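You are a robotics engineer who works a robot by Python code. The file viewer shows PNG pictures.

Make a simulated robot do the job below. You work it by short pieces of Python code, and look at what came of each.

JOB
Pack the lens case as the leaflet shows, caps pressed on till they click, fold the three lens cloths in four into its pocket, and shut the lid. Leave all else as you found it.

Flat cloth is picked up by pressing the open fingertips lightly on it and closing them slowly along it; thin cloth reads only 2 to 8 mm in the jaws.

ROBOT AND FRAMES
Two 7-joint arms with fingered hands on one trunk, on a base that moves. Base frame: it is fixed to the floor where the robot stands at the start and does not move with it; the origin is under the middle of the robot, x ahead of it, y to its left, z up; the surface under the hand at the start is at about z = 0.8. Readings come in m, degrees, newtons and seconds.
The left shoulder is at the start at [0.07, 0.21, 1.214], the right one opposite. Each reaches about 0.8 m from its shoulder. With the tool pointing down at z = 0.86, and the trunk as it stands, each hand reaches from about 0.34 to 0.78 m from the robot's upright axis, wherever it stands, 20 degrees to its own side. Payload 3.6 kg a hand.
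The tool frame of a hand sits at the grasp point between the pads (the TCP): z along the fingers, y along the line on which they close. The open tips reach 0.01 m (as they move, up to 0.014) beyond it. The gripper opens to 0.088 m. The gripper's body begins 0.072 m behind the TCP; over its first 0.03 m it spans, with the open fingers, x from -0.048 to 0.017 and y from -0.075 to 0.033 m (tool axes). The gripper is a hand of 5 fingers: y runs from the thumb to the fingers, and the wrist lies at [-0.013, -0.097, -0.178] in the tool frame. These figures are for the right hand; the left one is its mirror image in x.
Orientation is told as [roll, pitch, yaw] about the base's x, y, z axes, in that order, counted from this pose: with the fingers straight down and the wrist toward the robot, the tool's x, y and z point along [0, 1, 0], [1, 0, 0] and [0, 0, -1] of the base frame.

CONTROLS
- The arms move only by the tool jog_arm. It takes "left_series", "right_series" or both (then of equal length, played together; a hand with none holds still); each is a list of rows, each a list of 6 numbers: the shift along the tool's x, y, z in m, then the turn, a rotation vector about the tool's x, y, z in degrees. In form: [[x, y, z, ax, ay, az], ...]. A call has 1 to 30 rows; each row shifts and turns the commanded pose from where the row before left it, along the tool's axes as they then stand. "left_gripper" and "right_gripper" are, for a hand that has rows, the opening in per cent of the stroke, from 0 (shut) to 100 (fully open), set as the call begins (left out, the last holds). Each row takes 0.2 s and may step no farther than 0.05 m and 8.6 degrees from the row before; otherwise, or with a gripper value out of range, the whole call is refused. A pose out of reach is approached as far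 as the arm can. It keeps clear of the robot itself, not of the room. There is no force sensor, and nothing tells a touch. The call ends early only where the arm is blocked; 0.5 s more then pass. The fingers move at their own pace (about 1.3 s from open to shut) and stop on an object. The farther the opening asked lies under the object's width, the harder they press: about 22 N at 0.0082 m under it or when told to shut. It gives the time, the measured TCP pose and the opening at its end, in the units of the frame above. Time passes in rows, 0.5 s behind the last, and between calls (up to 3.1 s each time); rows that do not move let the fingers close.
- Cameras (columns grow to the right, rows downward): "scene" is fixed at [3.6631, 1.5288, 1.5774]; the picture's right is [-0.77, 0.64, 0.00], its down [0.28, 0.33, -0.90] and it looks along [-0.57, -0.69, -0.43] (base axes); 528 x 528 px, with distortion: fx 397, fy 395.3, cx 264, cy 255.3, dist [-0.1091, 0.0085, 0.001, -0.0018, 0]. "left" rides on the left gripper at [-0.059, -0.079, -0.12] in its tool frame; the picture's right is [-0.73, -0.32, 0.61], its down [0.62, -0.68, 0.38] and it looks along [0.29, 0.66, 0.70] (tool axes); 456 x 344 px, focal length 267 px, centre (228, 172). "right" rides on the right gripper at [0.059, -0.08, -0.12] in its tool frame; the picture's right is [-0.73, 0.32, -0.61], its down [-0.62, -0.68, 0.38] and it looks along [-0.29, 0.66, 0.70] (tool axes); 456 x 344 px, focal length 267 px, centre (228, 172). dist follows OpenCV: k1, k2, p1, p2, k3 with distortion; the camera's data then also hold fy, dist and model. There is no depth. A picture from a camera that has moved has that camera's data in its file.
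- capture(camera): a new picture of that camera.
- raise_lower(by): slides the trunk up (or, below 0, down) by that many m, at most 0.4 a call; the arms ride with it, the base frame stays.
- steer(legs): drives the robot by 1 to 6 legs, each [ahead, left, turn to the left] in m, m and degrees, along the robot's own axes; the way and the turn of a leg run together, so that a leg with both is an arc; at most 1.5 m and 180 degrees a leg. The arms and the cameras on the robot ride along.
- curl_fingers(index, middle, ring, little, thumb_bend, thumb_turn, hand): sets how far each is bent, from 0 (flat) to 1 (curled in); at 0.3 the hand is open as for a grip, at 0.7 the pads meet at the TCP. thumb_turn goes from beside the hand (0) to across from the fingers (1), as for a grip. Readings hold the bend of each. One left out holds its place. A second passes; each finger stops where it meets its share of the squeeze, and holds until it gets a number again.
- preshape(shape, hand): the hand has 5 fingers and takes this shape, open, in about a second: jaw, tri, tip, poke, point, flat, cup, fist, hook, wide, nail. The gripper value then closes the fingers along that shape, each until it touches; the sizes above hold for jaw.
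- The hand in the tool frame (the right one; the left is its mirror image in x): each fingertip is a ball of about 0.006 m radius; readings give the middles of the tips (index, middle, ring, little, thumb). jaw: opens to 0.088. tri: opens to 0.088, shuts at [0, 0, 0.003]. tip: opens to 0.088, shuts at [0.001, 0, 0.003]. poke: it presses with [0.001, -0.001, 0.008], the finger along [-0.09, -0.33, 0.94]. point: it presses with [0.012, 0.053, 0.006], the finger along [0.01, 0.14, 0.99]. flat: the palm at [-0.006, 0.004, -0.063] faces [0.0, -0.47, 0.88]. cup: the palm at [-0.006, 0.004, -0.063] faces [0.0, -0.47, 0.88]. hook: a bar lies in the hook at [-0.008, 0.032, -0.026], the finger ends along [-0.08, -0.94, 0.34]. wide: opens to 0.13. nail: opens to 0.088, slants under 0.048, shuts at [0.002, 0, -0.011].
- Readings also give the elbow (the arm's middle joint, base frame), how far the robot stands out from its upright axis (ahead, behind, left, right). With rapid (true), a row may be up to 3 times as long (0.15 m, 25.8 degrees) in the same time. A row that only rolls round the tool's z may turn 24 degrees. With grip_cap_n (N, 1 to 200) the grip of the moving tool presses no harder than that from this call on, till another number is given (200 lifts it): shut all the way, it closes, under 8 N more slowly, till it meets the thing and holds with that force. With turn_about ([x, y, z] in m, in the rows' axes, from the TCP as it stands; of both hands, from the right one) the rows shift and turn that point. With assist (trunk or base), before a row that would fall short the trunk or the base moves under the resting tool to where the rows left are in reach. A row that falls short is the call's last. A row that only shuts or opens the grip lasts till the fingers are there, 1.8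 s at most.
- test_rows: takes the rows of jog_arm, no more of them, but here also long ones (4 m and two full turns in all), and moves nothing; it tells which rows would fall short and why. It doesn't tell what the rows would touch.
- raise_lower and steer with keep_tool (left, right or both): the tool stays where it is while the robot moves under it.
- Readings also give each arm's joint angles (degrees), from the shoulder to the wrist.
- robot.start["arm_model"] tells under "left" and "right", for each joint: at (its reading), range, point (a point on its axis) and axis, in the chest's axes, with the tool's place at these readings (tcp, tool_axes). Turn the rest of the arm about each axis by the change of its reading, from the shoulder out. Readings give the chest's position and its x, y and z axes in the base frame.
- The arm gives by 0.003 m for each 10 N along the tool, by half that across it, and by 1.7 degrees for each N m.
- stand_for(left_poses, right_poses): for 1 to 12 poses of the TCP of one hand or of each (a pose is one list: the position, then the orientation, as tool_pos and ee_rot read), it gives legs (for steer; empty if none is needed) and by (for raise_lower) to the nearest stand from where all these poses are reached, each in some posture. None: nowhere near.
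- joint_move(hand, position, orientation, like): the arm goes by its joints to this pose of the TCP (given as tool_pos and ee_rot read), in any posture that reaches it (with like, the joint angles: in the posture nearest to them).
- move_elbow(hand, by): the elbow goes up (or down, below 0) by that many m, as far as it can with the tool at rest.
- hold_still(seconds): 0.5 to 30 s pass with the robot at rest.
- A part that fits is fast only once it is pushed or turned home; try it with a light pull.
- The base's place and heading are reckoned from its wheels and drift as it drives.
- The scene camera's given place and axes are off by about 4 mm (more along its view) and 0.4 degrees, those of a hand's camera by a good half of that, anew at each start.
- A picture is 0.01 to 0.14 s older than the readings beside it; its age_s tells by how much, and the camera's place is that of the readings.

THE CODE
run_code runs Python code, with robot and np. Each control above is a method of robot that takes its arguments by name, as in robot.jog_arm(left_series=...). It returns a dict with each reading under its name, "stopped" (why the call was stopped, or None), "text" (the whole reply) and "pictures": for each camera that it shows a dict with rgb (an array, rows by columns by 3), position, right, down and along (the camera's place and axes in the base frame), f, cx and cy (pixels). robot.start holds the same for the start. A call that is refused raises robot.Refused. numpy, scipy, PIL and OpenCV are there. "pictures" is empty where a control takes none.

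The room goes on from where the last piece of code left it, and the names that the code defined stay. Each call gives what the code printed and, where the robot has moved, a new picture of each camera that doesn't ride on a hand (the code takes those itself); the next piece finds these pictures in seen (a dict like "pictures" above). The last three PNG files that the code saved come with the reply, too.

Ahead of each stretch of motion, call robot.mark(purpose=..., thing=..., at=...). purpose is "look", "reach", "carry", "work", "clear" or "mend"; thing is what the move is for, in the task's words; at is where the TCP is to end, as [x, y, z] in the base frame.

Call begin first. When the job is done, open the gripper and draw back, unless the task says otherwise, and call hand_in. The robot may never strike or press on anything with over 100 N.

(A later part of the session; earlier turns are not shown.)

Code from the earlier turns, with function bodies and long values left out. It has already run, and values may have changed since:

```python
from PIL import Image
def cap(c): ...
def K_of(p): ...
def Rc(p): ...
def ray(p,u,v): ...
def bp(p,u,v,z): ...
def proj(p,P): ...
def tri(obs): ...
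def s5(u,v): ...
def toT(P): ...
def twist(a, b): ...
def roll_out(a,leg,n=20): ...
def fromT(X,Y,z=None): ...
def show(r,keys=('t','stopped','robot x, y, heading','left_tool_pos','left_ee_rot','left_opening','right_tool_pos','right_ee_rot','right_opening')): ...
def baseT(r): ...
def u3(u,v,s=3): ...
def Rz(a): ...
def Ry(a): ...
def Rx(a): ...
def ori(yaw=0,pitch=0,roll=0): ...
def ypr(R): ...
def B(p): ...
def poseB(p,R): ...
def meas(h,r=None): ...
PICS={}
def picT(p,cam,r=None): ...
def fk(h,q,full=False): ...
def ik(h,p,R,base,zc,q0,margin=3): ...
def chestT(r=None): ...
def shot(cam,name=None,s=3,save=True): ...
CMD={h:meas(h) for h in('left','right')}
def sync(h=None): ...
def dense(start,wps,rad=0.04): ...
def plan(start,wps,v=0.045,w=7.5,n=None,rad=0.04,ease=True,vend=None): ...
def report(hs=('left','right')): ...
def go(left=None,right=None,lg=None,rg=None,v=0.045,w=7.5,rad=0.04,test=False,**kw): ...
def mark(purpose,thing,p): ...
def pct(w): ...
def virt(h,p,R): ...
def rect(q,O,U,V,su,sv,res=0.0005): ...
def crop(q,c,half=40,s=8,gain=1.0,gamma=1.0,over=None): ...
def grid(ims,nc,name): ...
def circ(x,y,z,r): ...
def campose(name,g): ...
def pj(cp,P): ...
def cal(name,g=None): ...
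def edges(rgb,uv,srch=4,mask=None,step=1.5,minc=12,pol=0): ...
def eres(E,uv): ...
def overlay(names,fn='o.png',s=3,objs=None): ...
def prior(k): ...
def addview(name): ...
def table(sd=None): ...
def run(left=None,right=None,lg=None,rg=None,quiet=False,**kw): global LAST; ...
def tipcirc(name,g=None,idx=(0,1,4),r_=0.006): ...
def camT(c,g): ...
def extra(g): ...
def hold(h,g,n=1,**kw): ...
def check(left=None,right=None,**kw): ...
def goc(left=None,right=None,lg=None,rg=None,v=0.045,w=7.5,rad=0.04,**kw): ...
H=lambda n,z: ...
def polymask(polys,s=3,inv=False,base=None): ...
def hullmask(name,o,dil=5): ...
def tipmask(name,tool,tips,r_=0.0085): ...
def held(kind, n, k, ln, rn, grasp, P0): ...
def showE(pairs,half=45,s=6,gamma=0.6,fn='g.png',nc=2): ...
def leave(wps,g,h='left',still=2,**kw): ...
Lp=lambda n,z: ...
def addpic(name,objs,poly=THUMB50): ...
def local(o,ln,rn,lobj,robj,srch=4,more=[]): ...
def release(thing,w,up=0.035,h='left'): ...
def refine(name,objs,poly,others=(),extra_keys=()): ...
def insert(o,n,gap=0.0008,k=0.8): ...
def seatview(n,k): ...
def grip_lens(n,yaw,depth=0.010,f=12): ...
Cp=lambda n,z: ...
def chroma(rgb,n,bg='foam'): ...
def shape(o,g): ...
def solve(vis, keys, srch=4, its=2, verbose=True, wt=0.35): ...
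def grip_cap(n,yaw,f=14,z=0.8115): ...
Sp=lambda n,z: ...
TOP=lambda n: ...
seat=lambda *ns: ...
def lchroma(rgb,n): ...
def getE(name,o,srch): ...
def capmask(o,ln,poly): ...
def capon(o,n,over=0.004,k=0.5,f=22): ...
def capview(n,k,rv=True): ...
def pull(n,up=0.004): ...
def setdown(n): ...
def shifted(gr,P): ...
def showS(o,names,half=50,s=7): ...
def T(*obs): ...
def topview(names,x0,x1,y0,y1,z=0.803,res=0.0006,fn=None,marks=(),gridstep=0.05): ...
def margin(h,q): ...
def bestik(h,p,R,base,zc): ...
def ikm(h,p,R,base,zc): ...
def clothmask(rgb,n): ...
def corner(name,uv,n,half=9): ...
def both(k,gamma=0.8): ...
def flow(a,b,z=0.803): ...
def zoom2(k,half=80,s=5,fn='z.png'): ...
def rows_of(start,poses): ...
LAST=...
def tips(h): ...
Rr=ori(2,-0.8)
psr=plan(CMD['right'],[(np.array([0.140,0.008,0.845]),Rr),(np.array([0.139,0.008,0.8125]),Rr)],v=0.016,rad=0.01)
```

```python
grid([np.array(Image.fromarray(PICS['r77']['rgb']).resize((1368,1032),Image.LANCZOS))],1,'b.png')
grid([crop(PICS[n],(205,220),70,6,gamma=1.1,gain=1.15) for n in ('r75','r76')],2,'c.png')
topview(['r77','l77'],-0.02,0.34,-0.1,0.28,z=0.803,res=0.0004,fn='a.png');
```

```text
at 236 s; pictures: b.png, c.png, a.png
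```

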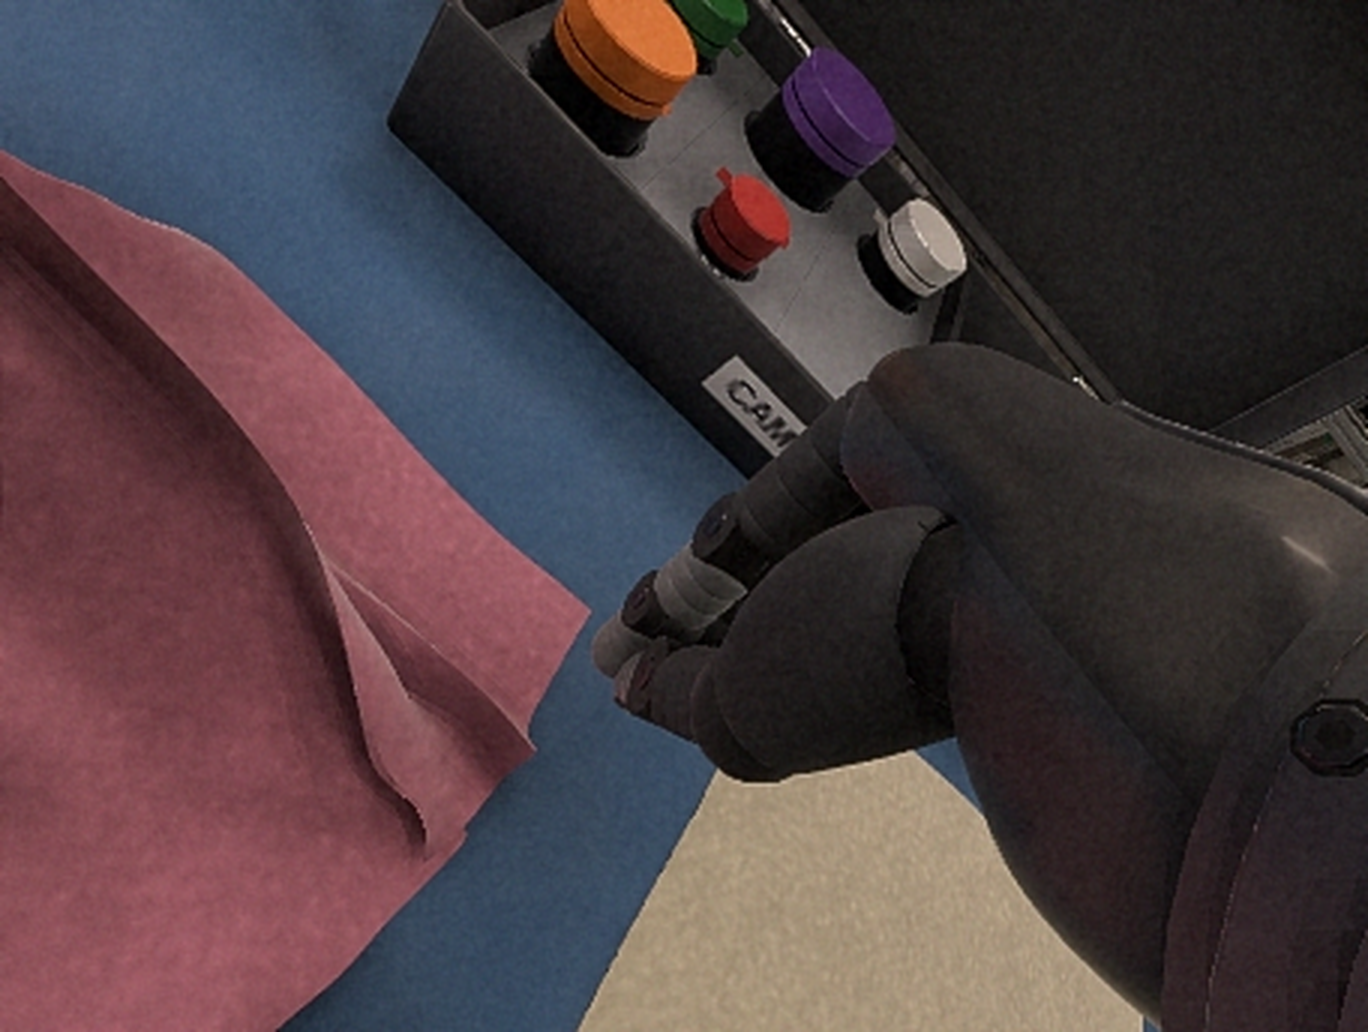

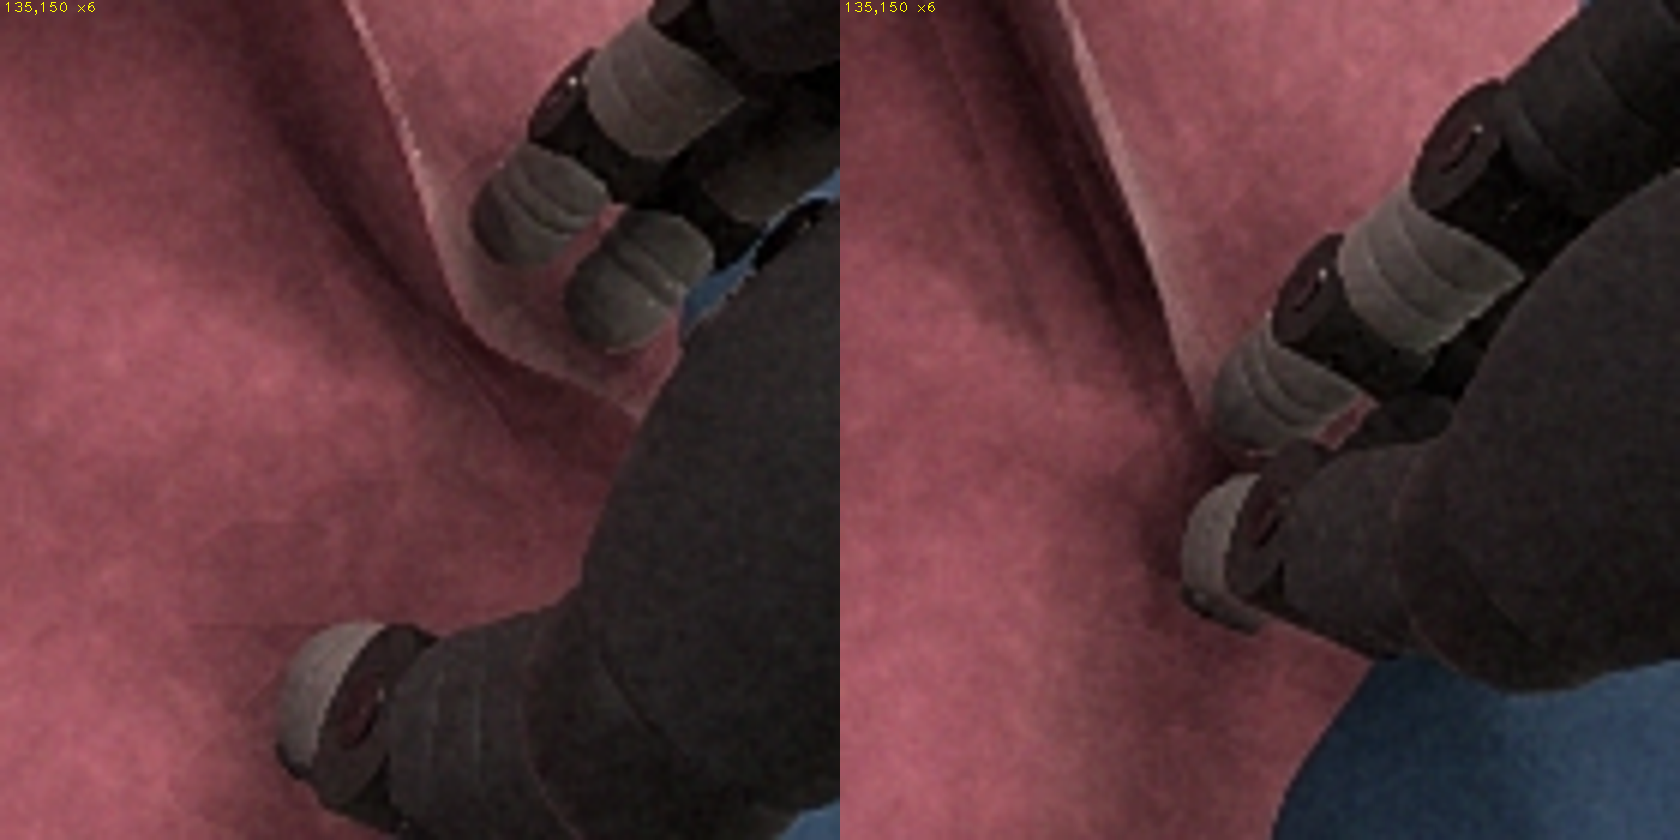

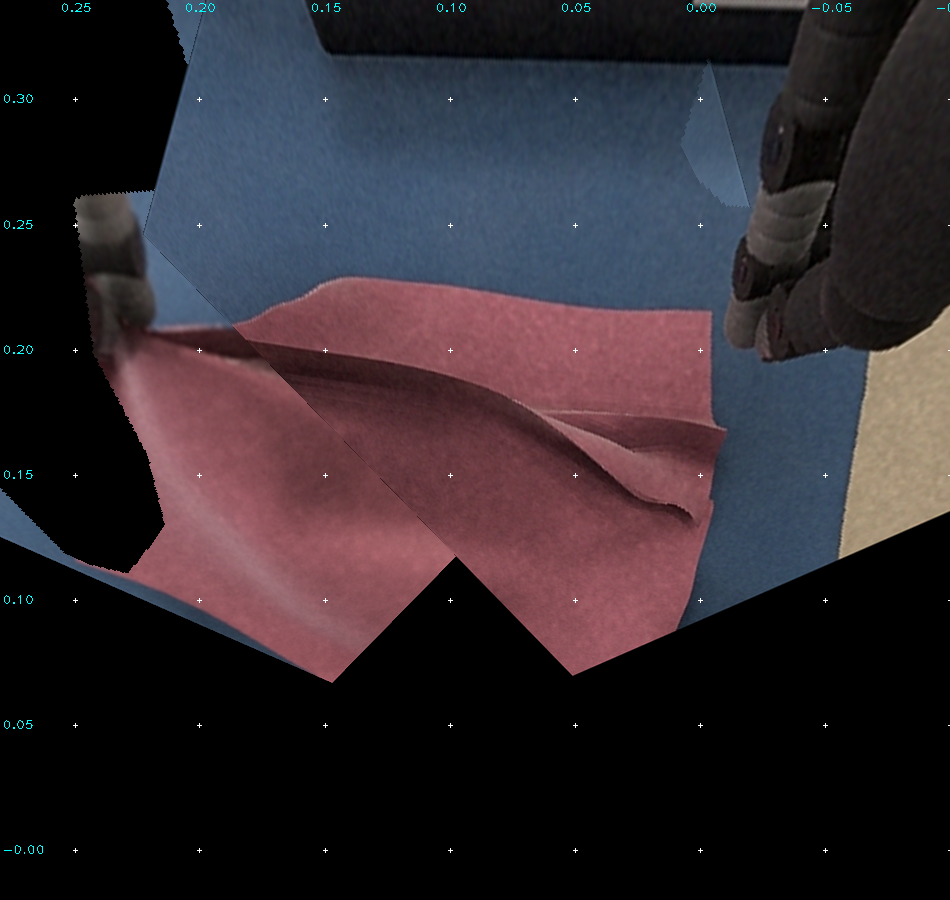

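```python
mark('mend','pink lens cloth',(0.125,0.022,0.8075))
Rr=ori(2,-0.5)
goc(left=[(np.array([0.150,0.198,0.875]),ori(-2,-0.5))],right=[(np.array([0.125,0.022,0.845]),Rr),(np.array([0.125,0.022,0.8075]),Rr)],rg=pct(0.05),v=0.02,rad=0.015)
tips('left');tips('right')
both(78)
```

```text
t 237.6 stopped None
left [0.1499 0.1978 0.8757] [-2.  -0.4  0. ] err [-0.1 -0.2  0.7] [ 0.   0.1 -0. ] open 0.0 q [80.3, 37.4, -109.9, 114.6, 31.2, -68.4, 94.6]
right [0.1261 0.0232 0.8103] [ 1.8 -0.7 -0.1] err [1.1 1.2 2.8] [-0.09 -0.2  -0.2 ] open 0.0498 q [75.3, 31.5, -117.4, 110.2, 21.8, -66.9, 104.7]
left tips y [ 3.7  7.7 -1.6  0.2 -3.3] z [ 3.9  3.9  0.4 -9.8  0.7] thumb x 5.2 dist idx/mid/ring [11.5 12.8 17.9]
right tips y [ 31.2  30.9  30.9  32.8 -32.2] z [  3.9   3.3   0.2 -10.1   2.2] thumb x -0.1 dist idx/mid/ring [63.6 63.8 67. ]
at 238 s; pictures: scene, g.png
```

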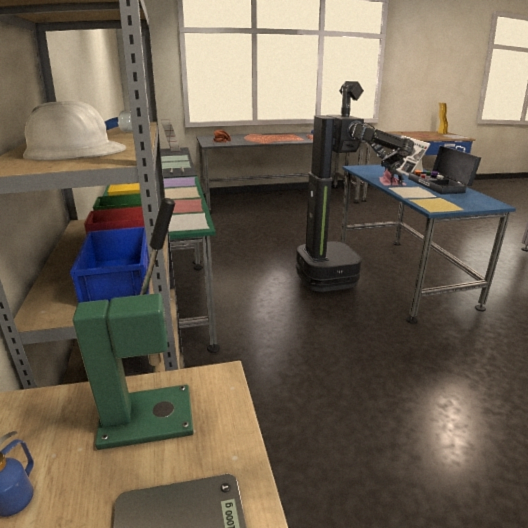

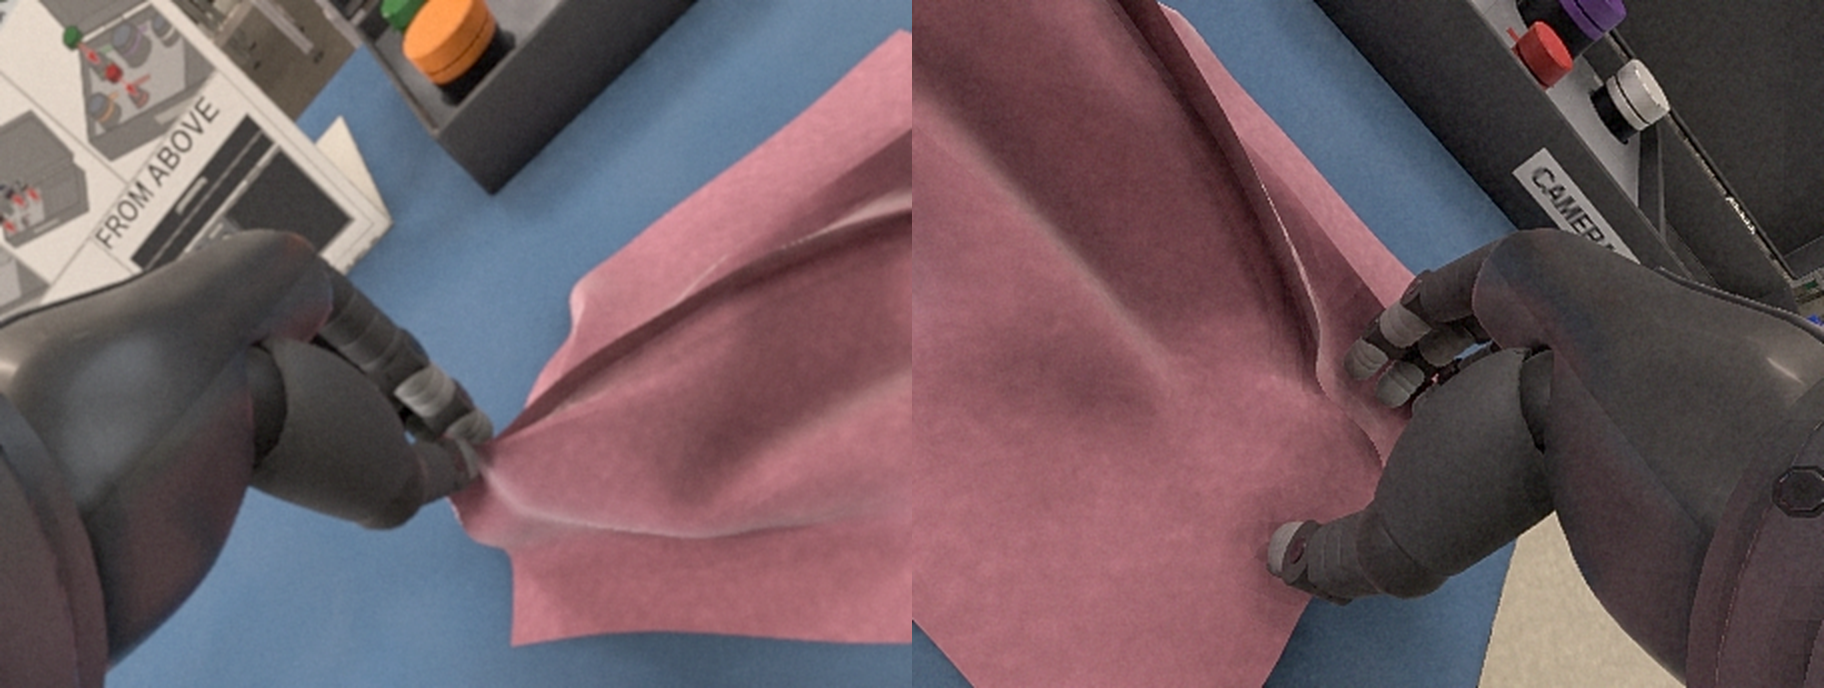

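```python
hold('right',pct(0.022),n=2,grip_cap_n=200)
tips('right');shot('right','r79a',save=False)
grid([crop(PICS[n],(205,220),90,5,gamma=1.1,gain=1.15) for n in ('r78','r79a')],2,'c.png')
```

```text
t 239.5 stopped None
right [0.1263 0.0232 0.8088] [ 1.8 -0.4 -0. ] err [1.3 1.2 1.3] [-0.   0.1 -0.2] open 0.0221 q [75.3, 31.5, -117.4, 109.9, 22.1, -66.7, 104.6]
right tips y [ 8.2 12.4 13.3 14.3 -7.7] z [  0.1   0.8  -0.4 -10.5  -2.3] thumb x 1.4 dist idx/mid/ring [16.3 22.7 32.4]
at 240 s; pictures: scene, c.png
```

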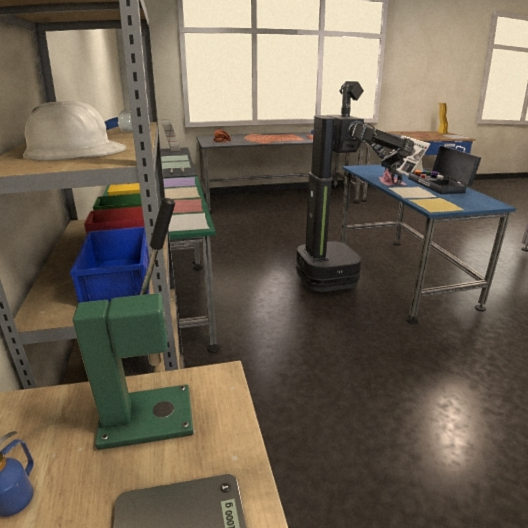

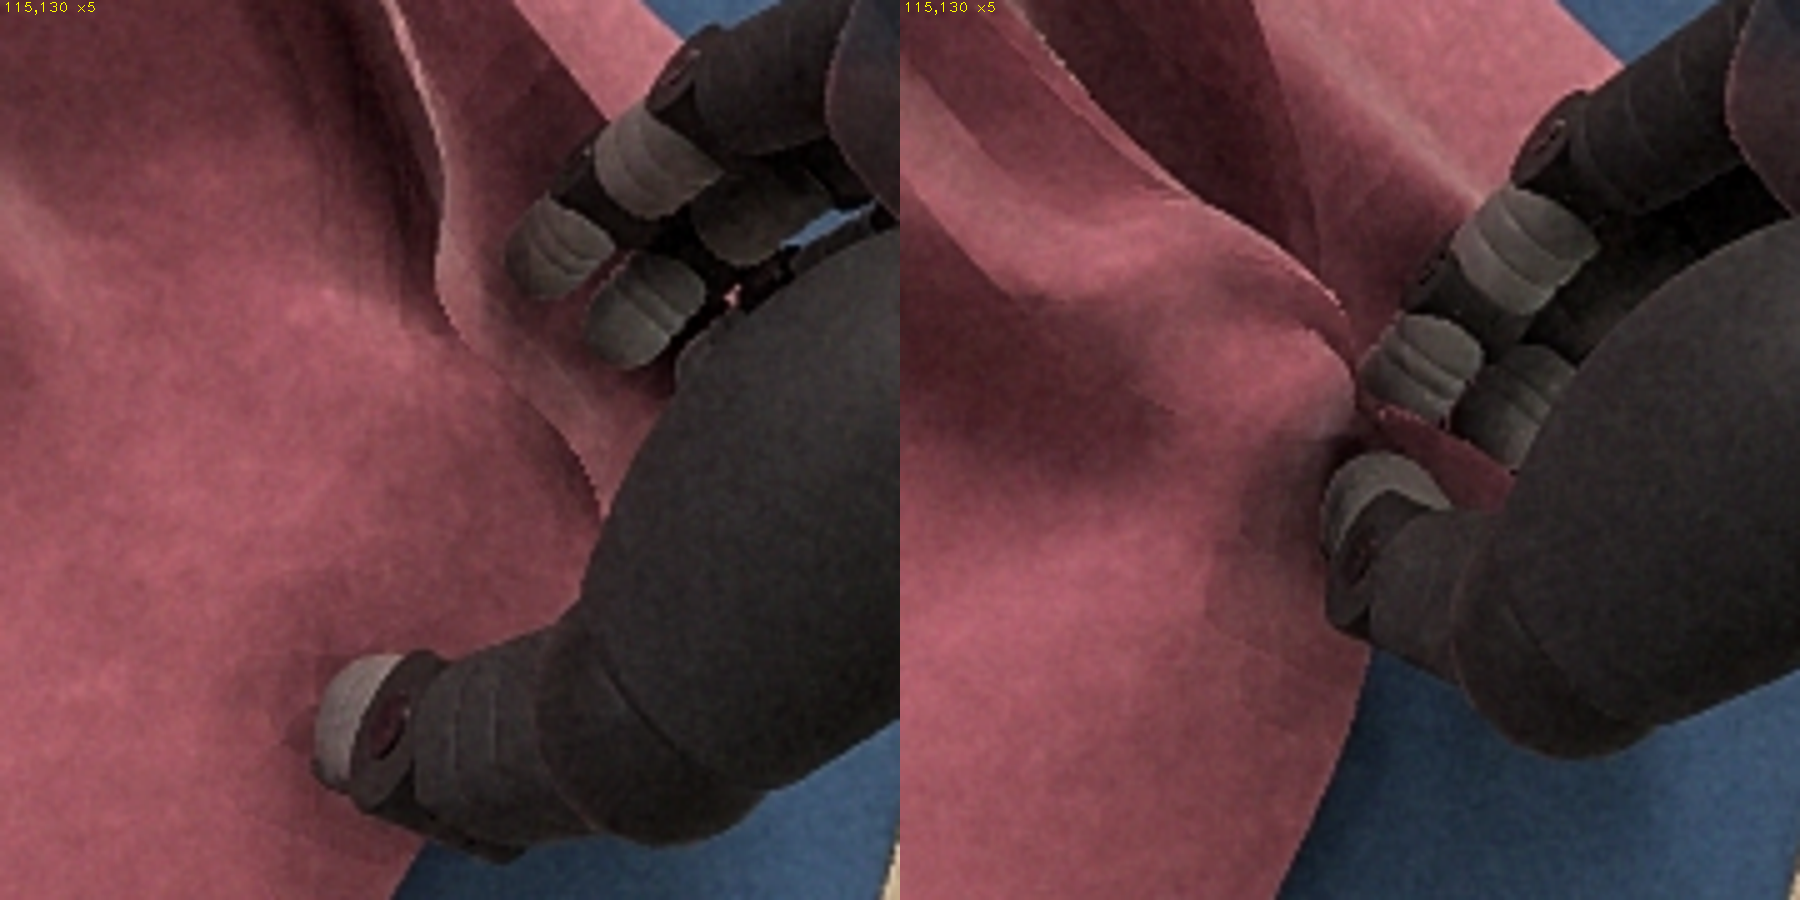

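```python
hold('right',0,n=6,grip_cap_n=200)
tips('right');shot('right','r79b',save=False)
grid([crop(PICS[n],(205,220),90,5,gamma=1.1,gain=1.15) for n in ('r79a','r79b')],2,'c.png')
```

```text
t 241.9 stopped None
right [0.1265 0.0229 0.8108] [ 1.8 -0.7 -0.1] err [1.5 0.9 3.3] [-0.09 -0.2  -0.2 ] open 0.0 q [75.4, 31.5, -117.4, 110.2, 22.1, -67.0, 104.6]
right tips y [ 1.5  1.9 -1.6  0.2 -9. ] z [  2.7   2.9  -0.1 -10.7   0.7] thumb x 0.7 dist idx/mid/ring [11.2 13.  24.7]
at 242 s; pictures: scene, c.png
```

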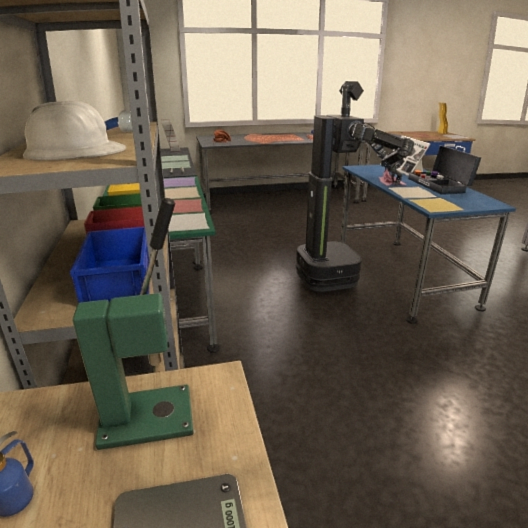

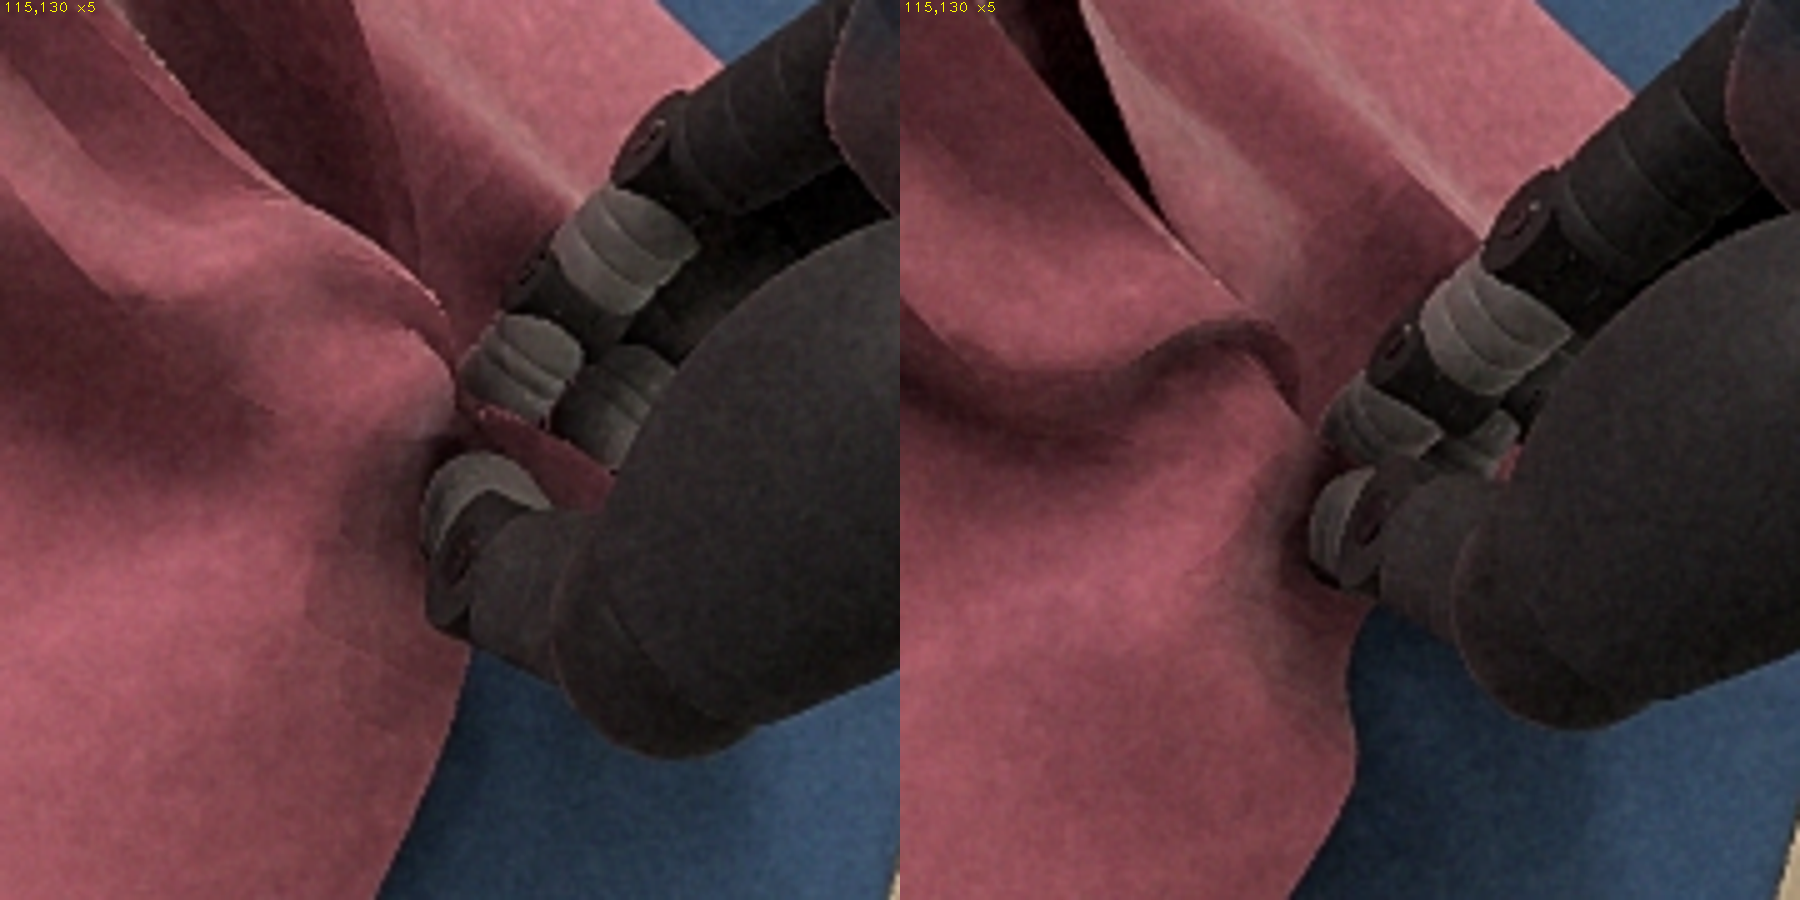

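```python
report()
mark('work','pink lens cloth',(0.127,0.018,0.832))
p=CMD['right'][0]
ps=[(p+[0,0,dz],Rr) for dz in (0.003,0.006,0.006)]+[(p+[0.001,-0.001*i,0.006+0.006*i],Rr) for i in (1,2,3)]
run(right=ps,grip_cap_n=14)
tips('right');tips('left');both(80)
grid([crop(PICS[n],(205,220),90,5,gamma=1.1,gain=1.15) for n in ('r79b','r80')],2,'c.png')
```

```text
t 241.9 stopped None
left [0.1499 0.1975 0.8757] [-2.  -0.4  0. ] err [-0.1 -0.5  0.7] [ 0.   0.1 -0. ] open 0.0 q [80.3, 37.4, -109.9, 114.6, 31.2, -68.4, 94.6]
right [0.1265 0.0229 0.8108] [ 1.8 -0.7 -0.1] err [1.5 0.9 3.3] [-0.09 -0.2  -0.2 ] open 0.0 q [75.4, 31.5, -117.4, 110.2, 22.1, -67.0, 104.6]
t 243.6 stopped None
right [0.1263 0.0198 0.8315] [ 1.8 -0.5  0. ] err [0.3 0.8 0. ] [ 0.  -0.  -0.2] open 0.0 q [77.6, 33.4, -116.1, 113.5, 24.4, -68.4, 103.0]
right tips y [ 1.9 -0.2 -1.6  0.2 -8.3] z [  3.6   3.8  -0.1 -10.7   1.9] thumb x -0.6 dist idx/mid/ring [12.3 13.4 23.3]
left tips y [ 3.7  7.7 -1.6  0.2 -2.7] z [ 3.9  3.9  0.4 -9.8  1.2] thumb x 4.8 dist idx/mid/ring [10.7 12.3 18.3]
at 244 s; pictures: scene, g.png, c.png
```

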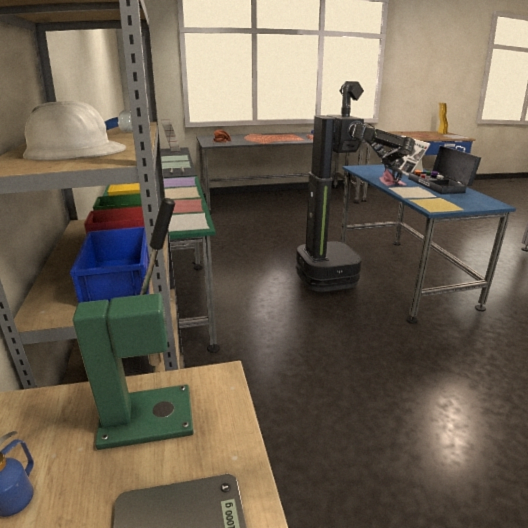

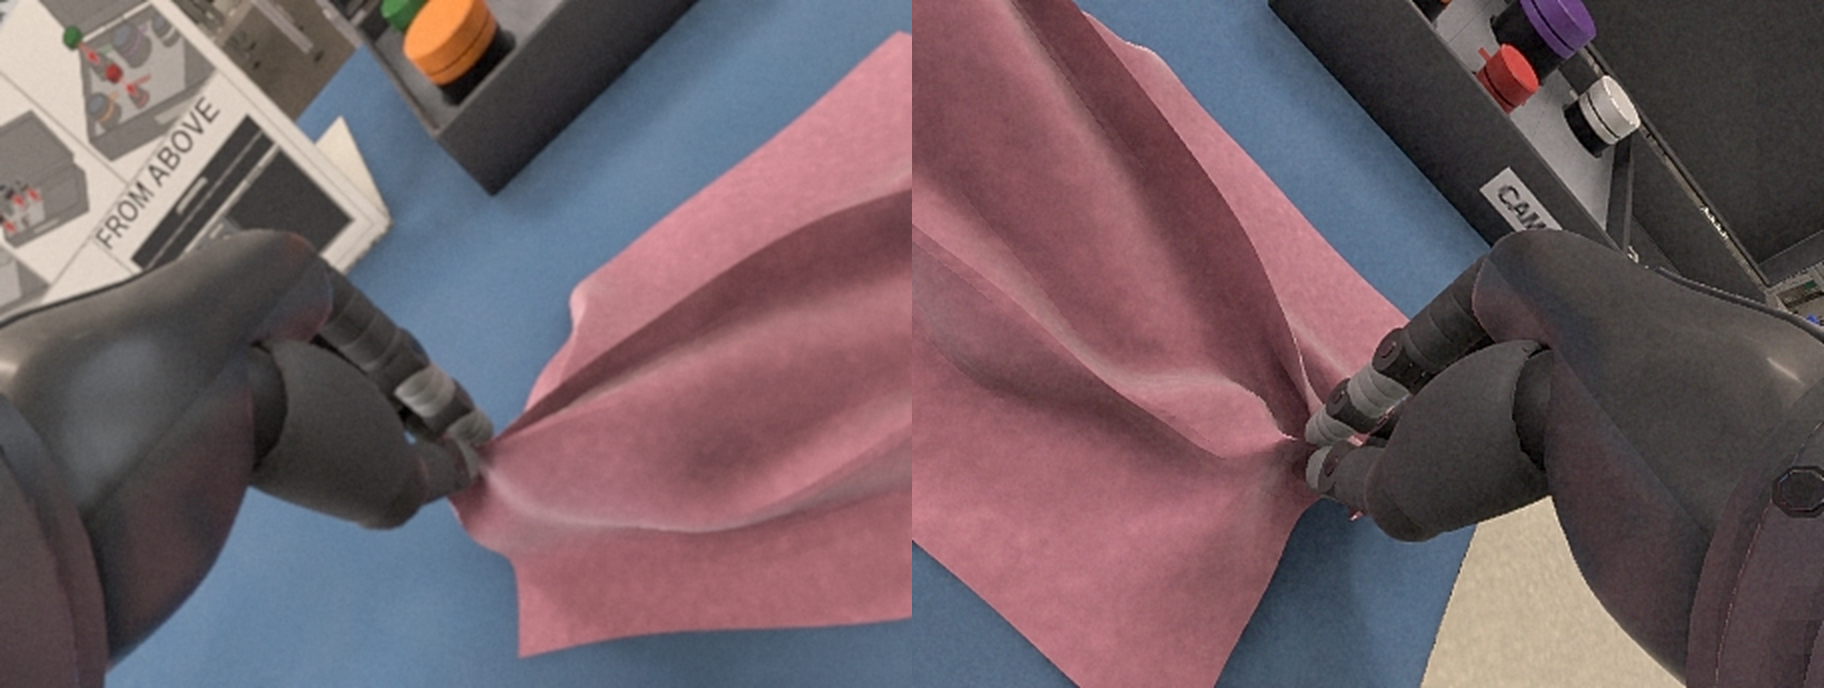

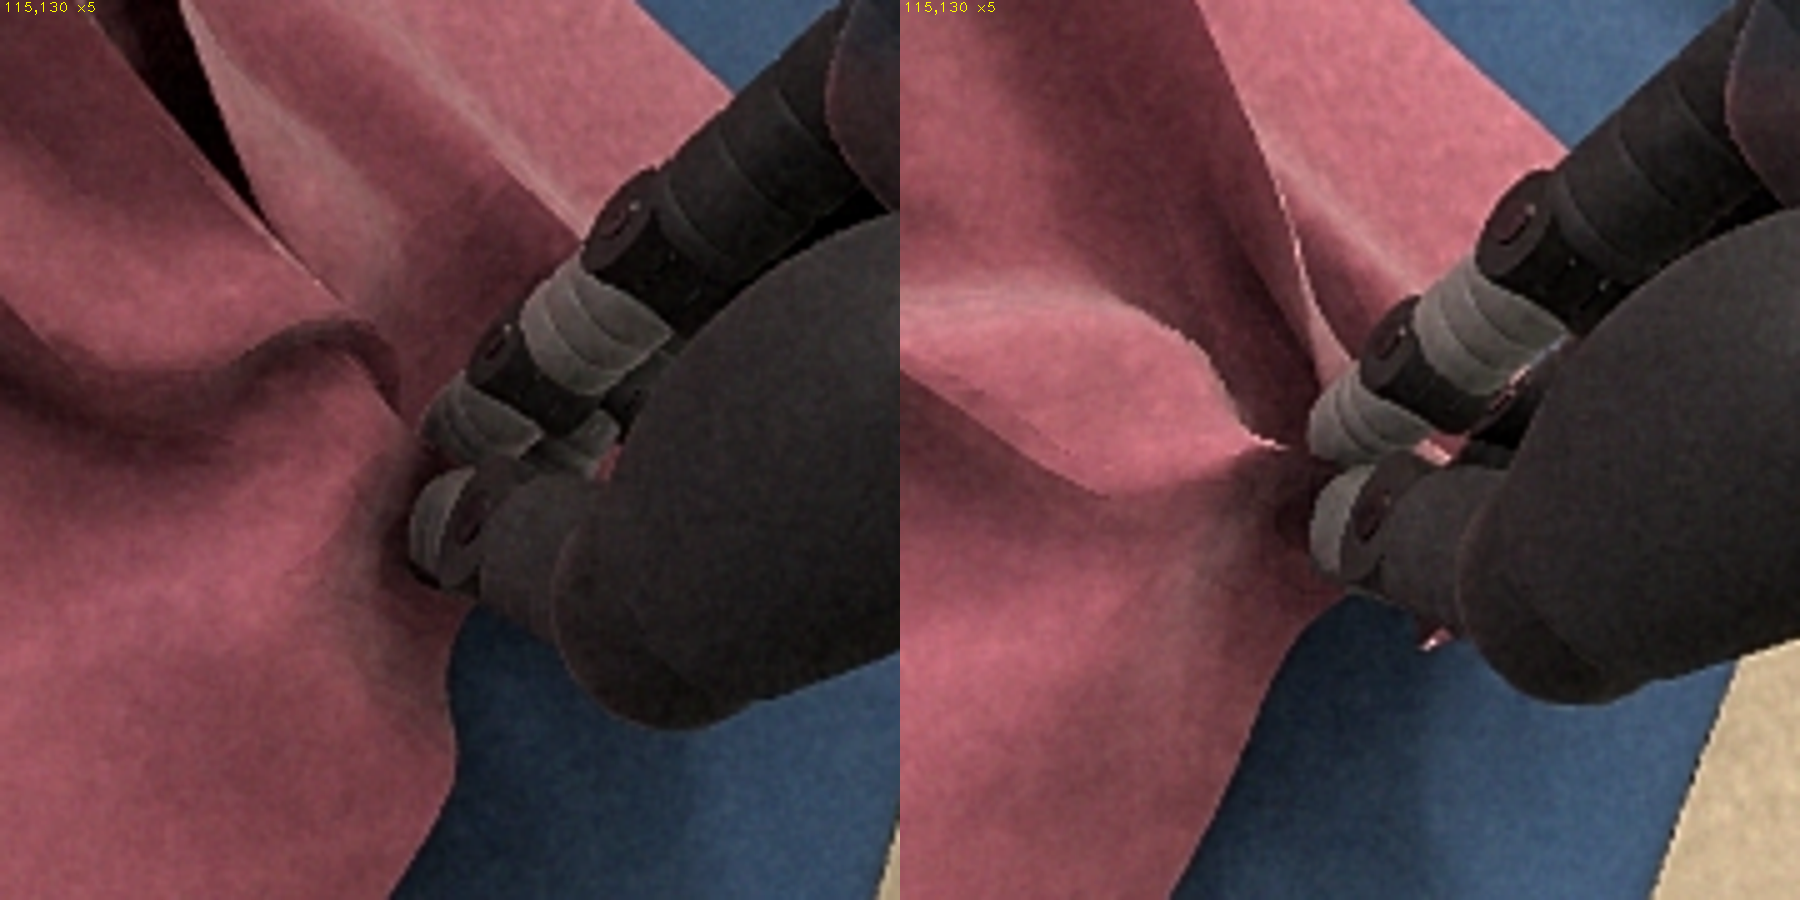

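```python
mark('work','pink lens cloth',(0.225,0.105,0.945))
Rl=ori(-2,-0.5)
goc(left=[(np.array([0.152,0.197,0.895]),Rl),(np.array([0.175,0.197,0.925]),Rl),(np.array([0.225,0.197,0.945]),Rl)],
    right=[(np.array([0.140,0.014,0.885]),Rr),(np.array([0.172,0.012,0.925]),Rr),(np.array([0.225,0.012,0.945]),Rr)],v=0.022,rad=0.03)
tips('left');tips('right');both(81)
s=robot.capture(camera='scene')['pictures']['scene']['rgb']
Image.fromarray(s[135:225,360:480]).resize((1200,900),Image.BICUBIC).save('c.png')
```

```text
t 245.8 stopped None
left [0.2255 0.1968 0.9457] [-1.9 -0.4  0. ] err [ 0.5 -0.2  0.7] [0.  0.1 0.1] open 0.0 q [89.4, 34.5, -105.7, 103.1, 47.0, -64.0, 81.5]
right [0.2252 0.0115 0.9449] [ 1.9 -0.4  0. ] err [ 0.2 -0.5 -0.1] [-0.   0.1 -0.1] open 0.0 q [92.5, 33.3, -109.9, 103.0, 48.1, -62.0, 84.1]
left tips y [ 3.7  7.7 -1.6  0.2 -4.4] z [ 3.9  3.9  0.4 -9.8 -0.3] thumb x 5.2 dist idx/mid/ring [12.5 14.  18. ]
right tips y [ 1.9 -0.2 -1.6  0.2 -8.3] z [  3.6   3.8  -0.1 -10.7   1.9] thumb x -0.6 dist idx/mid/ring [12.3 13.4 23.3]
at 246 s; pictures: scene, g.png, c.png
```

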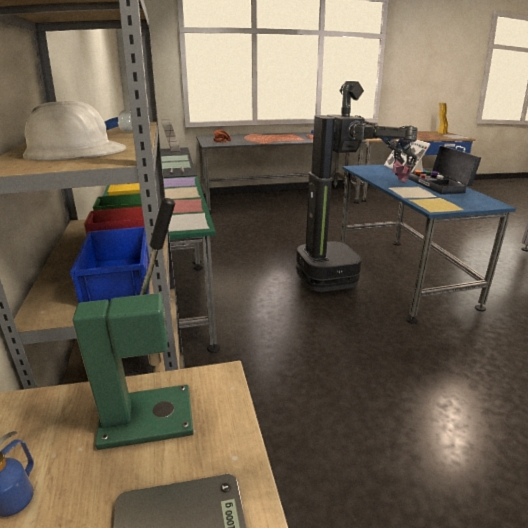

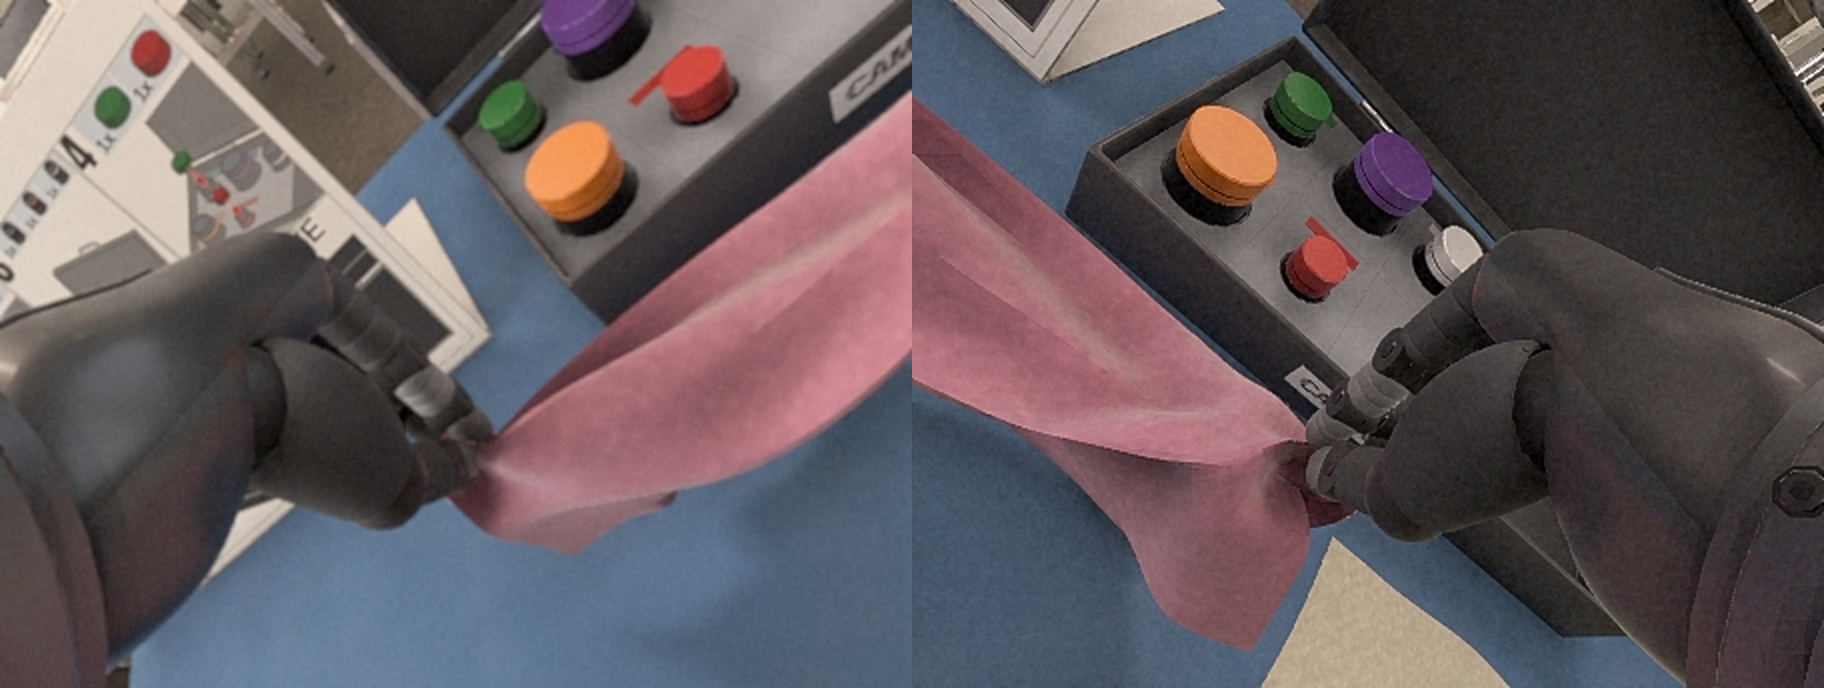

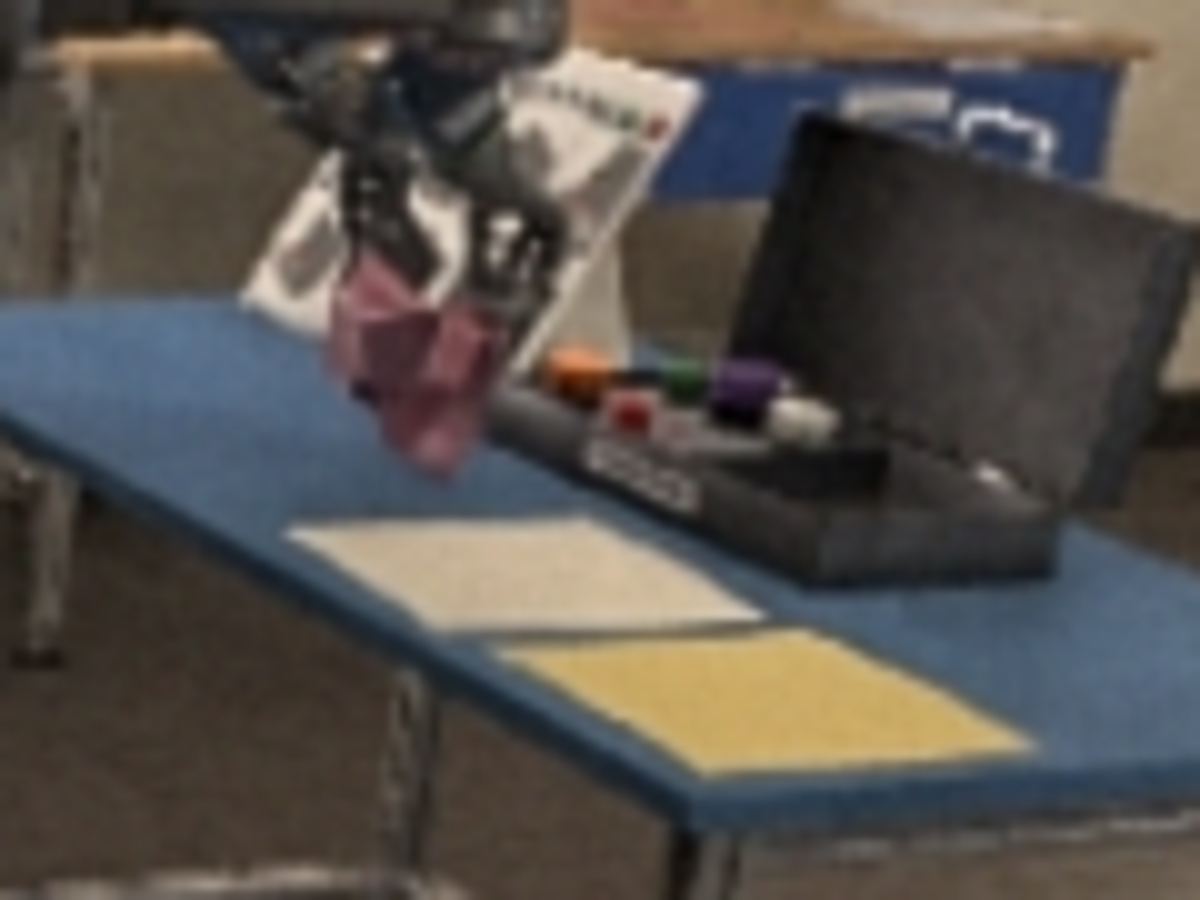

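```python
shot('scene','s81',save=False)
def ray(name,u,v,zs):
    return [np.round(bp(cal(name),u,v,z),3).tolist() for z in zs]
zs=(0.81,0.83,0.85,0.87)
print('L near corner',ray('l81',*u3(577,555,2),zs))
print('L other',ray('l81',*u3(672,497,2),zs))
print('R near corner',ray('r81',*u3(1255-912,652,2),zs))
try:
    print(tri([(cal('l81'),*u3(577,555,2)),(cal('s81'),395.0,173.5)]))
    print(tri([(cal('r81'),*u3(1255-912,652,2)),(cal('s81'),403.7,182.3)]))
except Exception as e: print(e)
grid([crop(PICS['l81'],(290,230),110,4,gamma=0.9,gain=1.1),crop(PICS['r81'],(130,230),110,4,gamma=0.9,gain=1.1)],2,'c.png')
```

```text
Traceback (most recent call last):
  File "code105", line 5, in <module>
    print('L near corner',ray('l81',*u3(577,555,2),zs))
                          ~~~^^^^^^^^^^^^^^^^^^^^^^^^^
  File "code105", line 3, in ray
    return [np.round(bp(cal(name),u,v,z),3).tolist() for z in zs]
                     ~~^^^^^^^^^^^^^^^^^
  File "code2", line 17, in bp
    r=ray(p,u,v); o=np.array(p['position']); return o+r*(z-o[2])/r[2]
TypeError: ray() missing 1 required positional argument: 'zs'
at 246 s; pictures: none, as the robot has not moved
```

```python
import linecache,re
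src=''.join(linecache.getlines('code2'))
m=re.search(r'^def ray\(.*?(?=^def |\Z)',src,re.S|re.M);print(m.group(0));exec(m.group(0))
later=[k for k in list(linecache.cache) if k.startswith('code') and re.search(r'^def ray\(',''.join(linecache.getlines(k)),re.M)];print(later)
def alongray(name,u,v,zs):
    return [np.round(bp(cal(name),u,v,z),3).tolist() for z in zs]
zs=(0.81,0.83,0.85,0.87)
print('L near corner',alongray('l81',*u3(577,555,2),zs))
print('L other',alongray('l81',*u3(672,497,2),zs))
print('R near corner',alongray('r81',*u3(1255-912,652,2),zs))
try:
    print(tri([(cal('l81'),*u3(577,555,2)),(cal('s81'),395.0,173.5)]))
    print(tri([(cal('r81'),*u3(1255-912,652,2)),(cal('s81'),403.7,182.3)]))
except Exception as e: print('E',e)
grid([crop(PICS['l81'],(290,230),110,4,gamma=0.9,gain=1.1),crop(PICS['r81'],(130,230),110,4,gamma=0.9,gain=1.1)],2,'c.png')
```

```text
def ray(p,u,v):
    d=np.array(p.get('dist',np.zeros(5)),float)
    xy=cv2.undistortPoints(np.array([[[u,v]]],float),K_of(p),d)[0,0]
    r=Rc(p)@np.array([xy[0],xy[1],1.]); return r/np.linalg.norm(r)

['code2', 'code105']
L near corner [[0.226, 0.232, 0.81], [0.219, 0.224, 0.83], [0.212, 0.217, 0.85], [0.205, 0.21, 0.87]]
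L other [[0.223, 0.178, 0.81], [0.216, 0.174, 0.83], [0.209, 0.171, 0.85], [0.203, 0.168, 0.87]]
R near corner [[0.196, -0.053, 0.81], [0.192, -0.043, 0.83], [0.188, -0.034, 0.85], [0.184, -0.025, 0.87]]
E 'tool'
at 246 s; pictures: c.png
```

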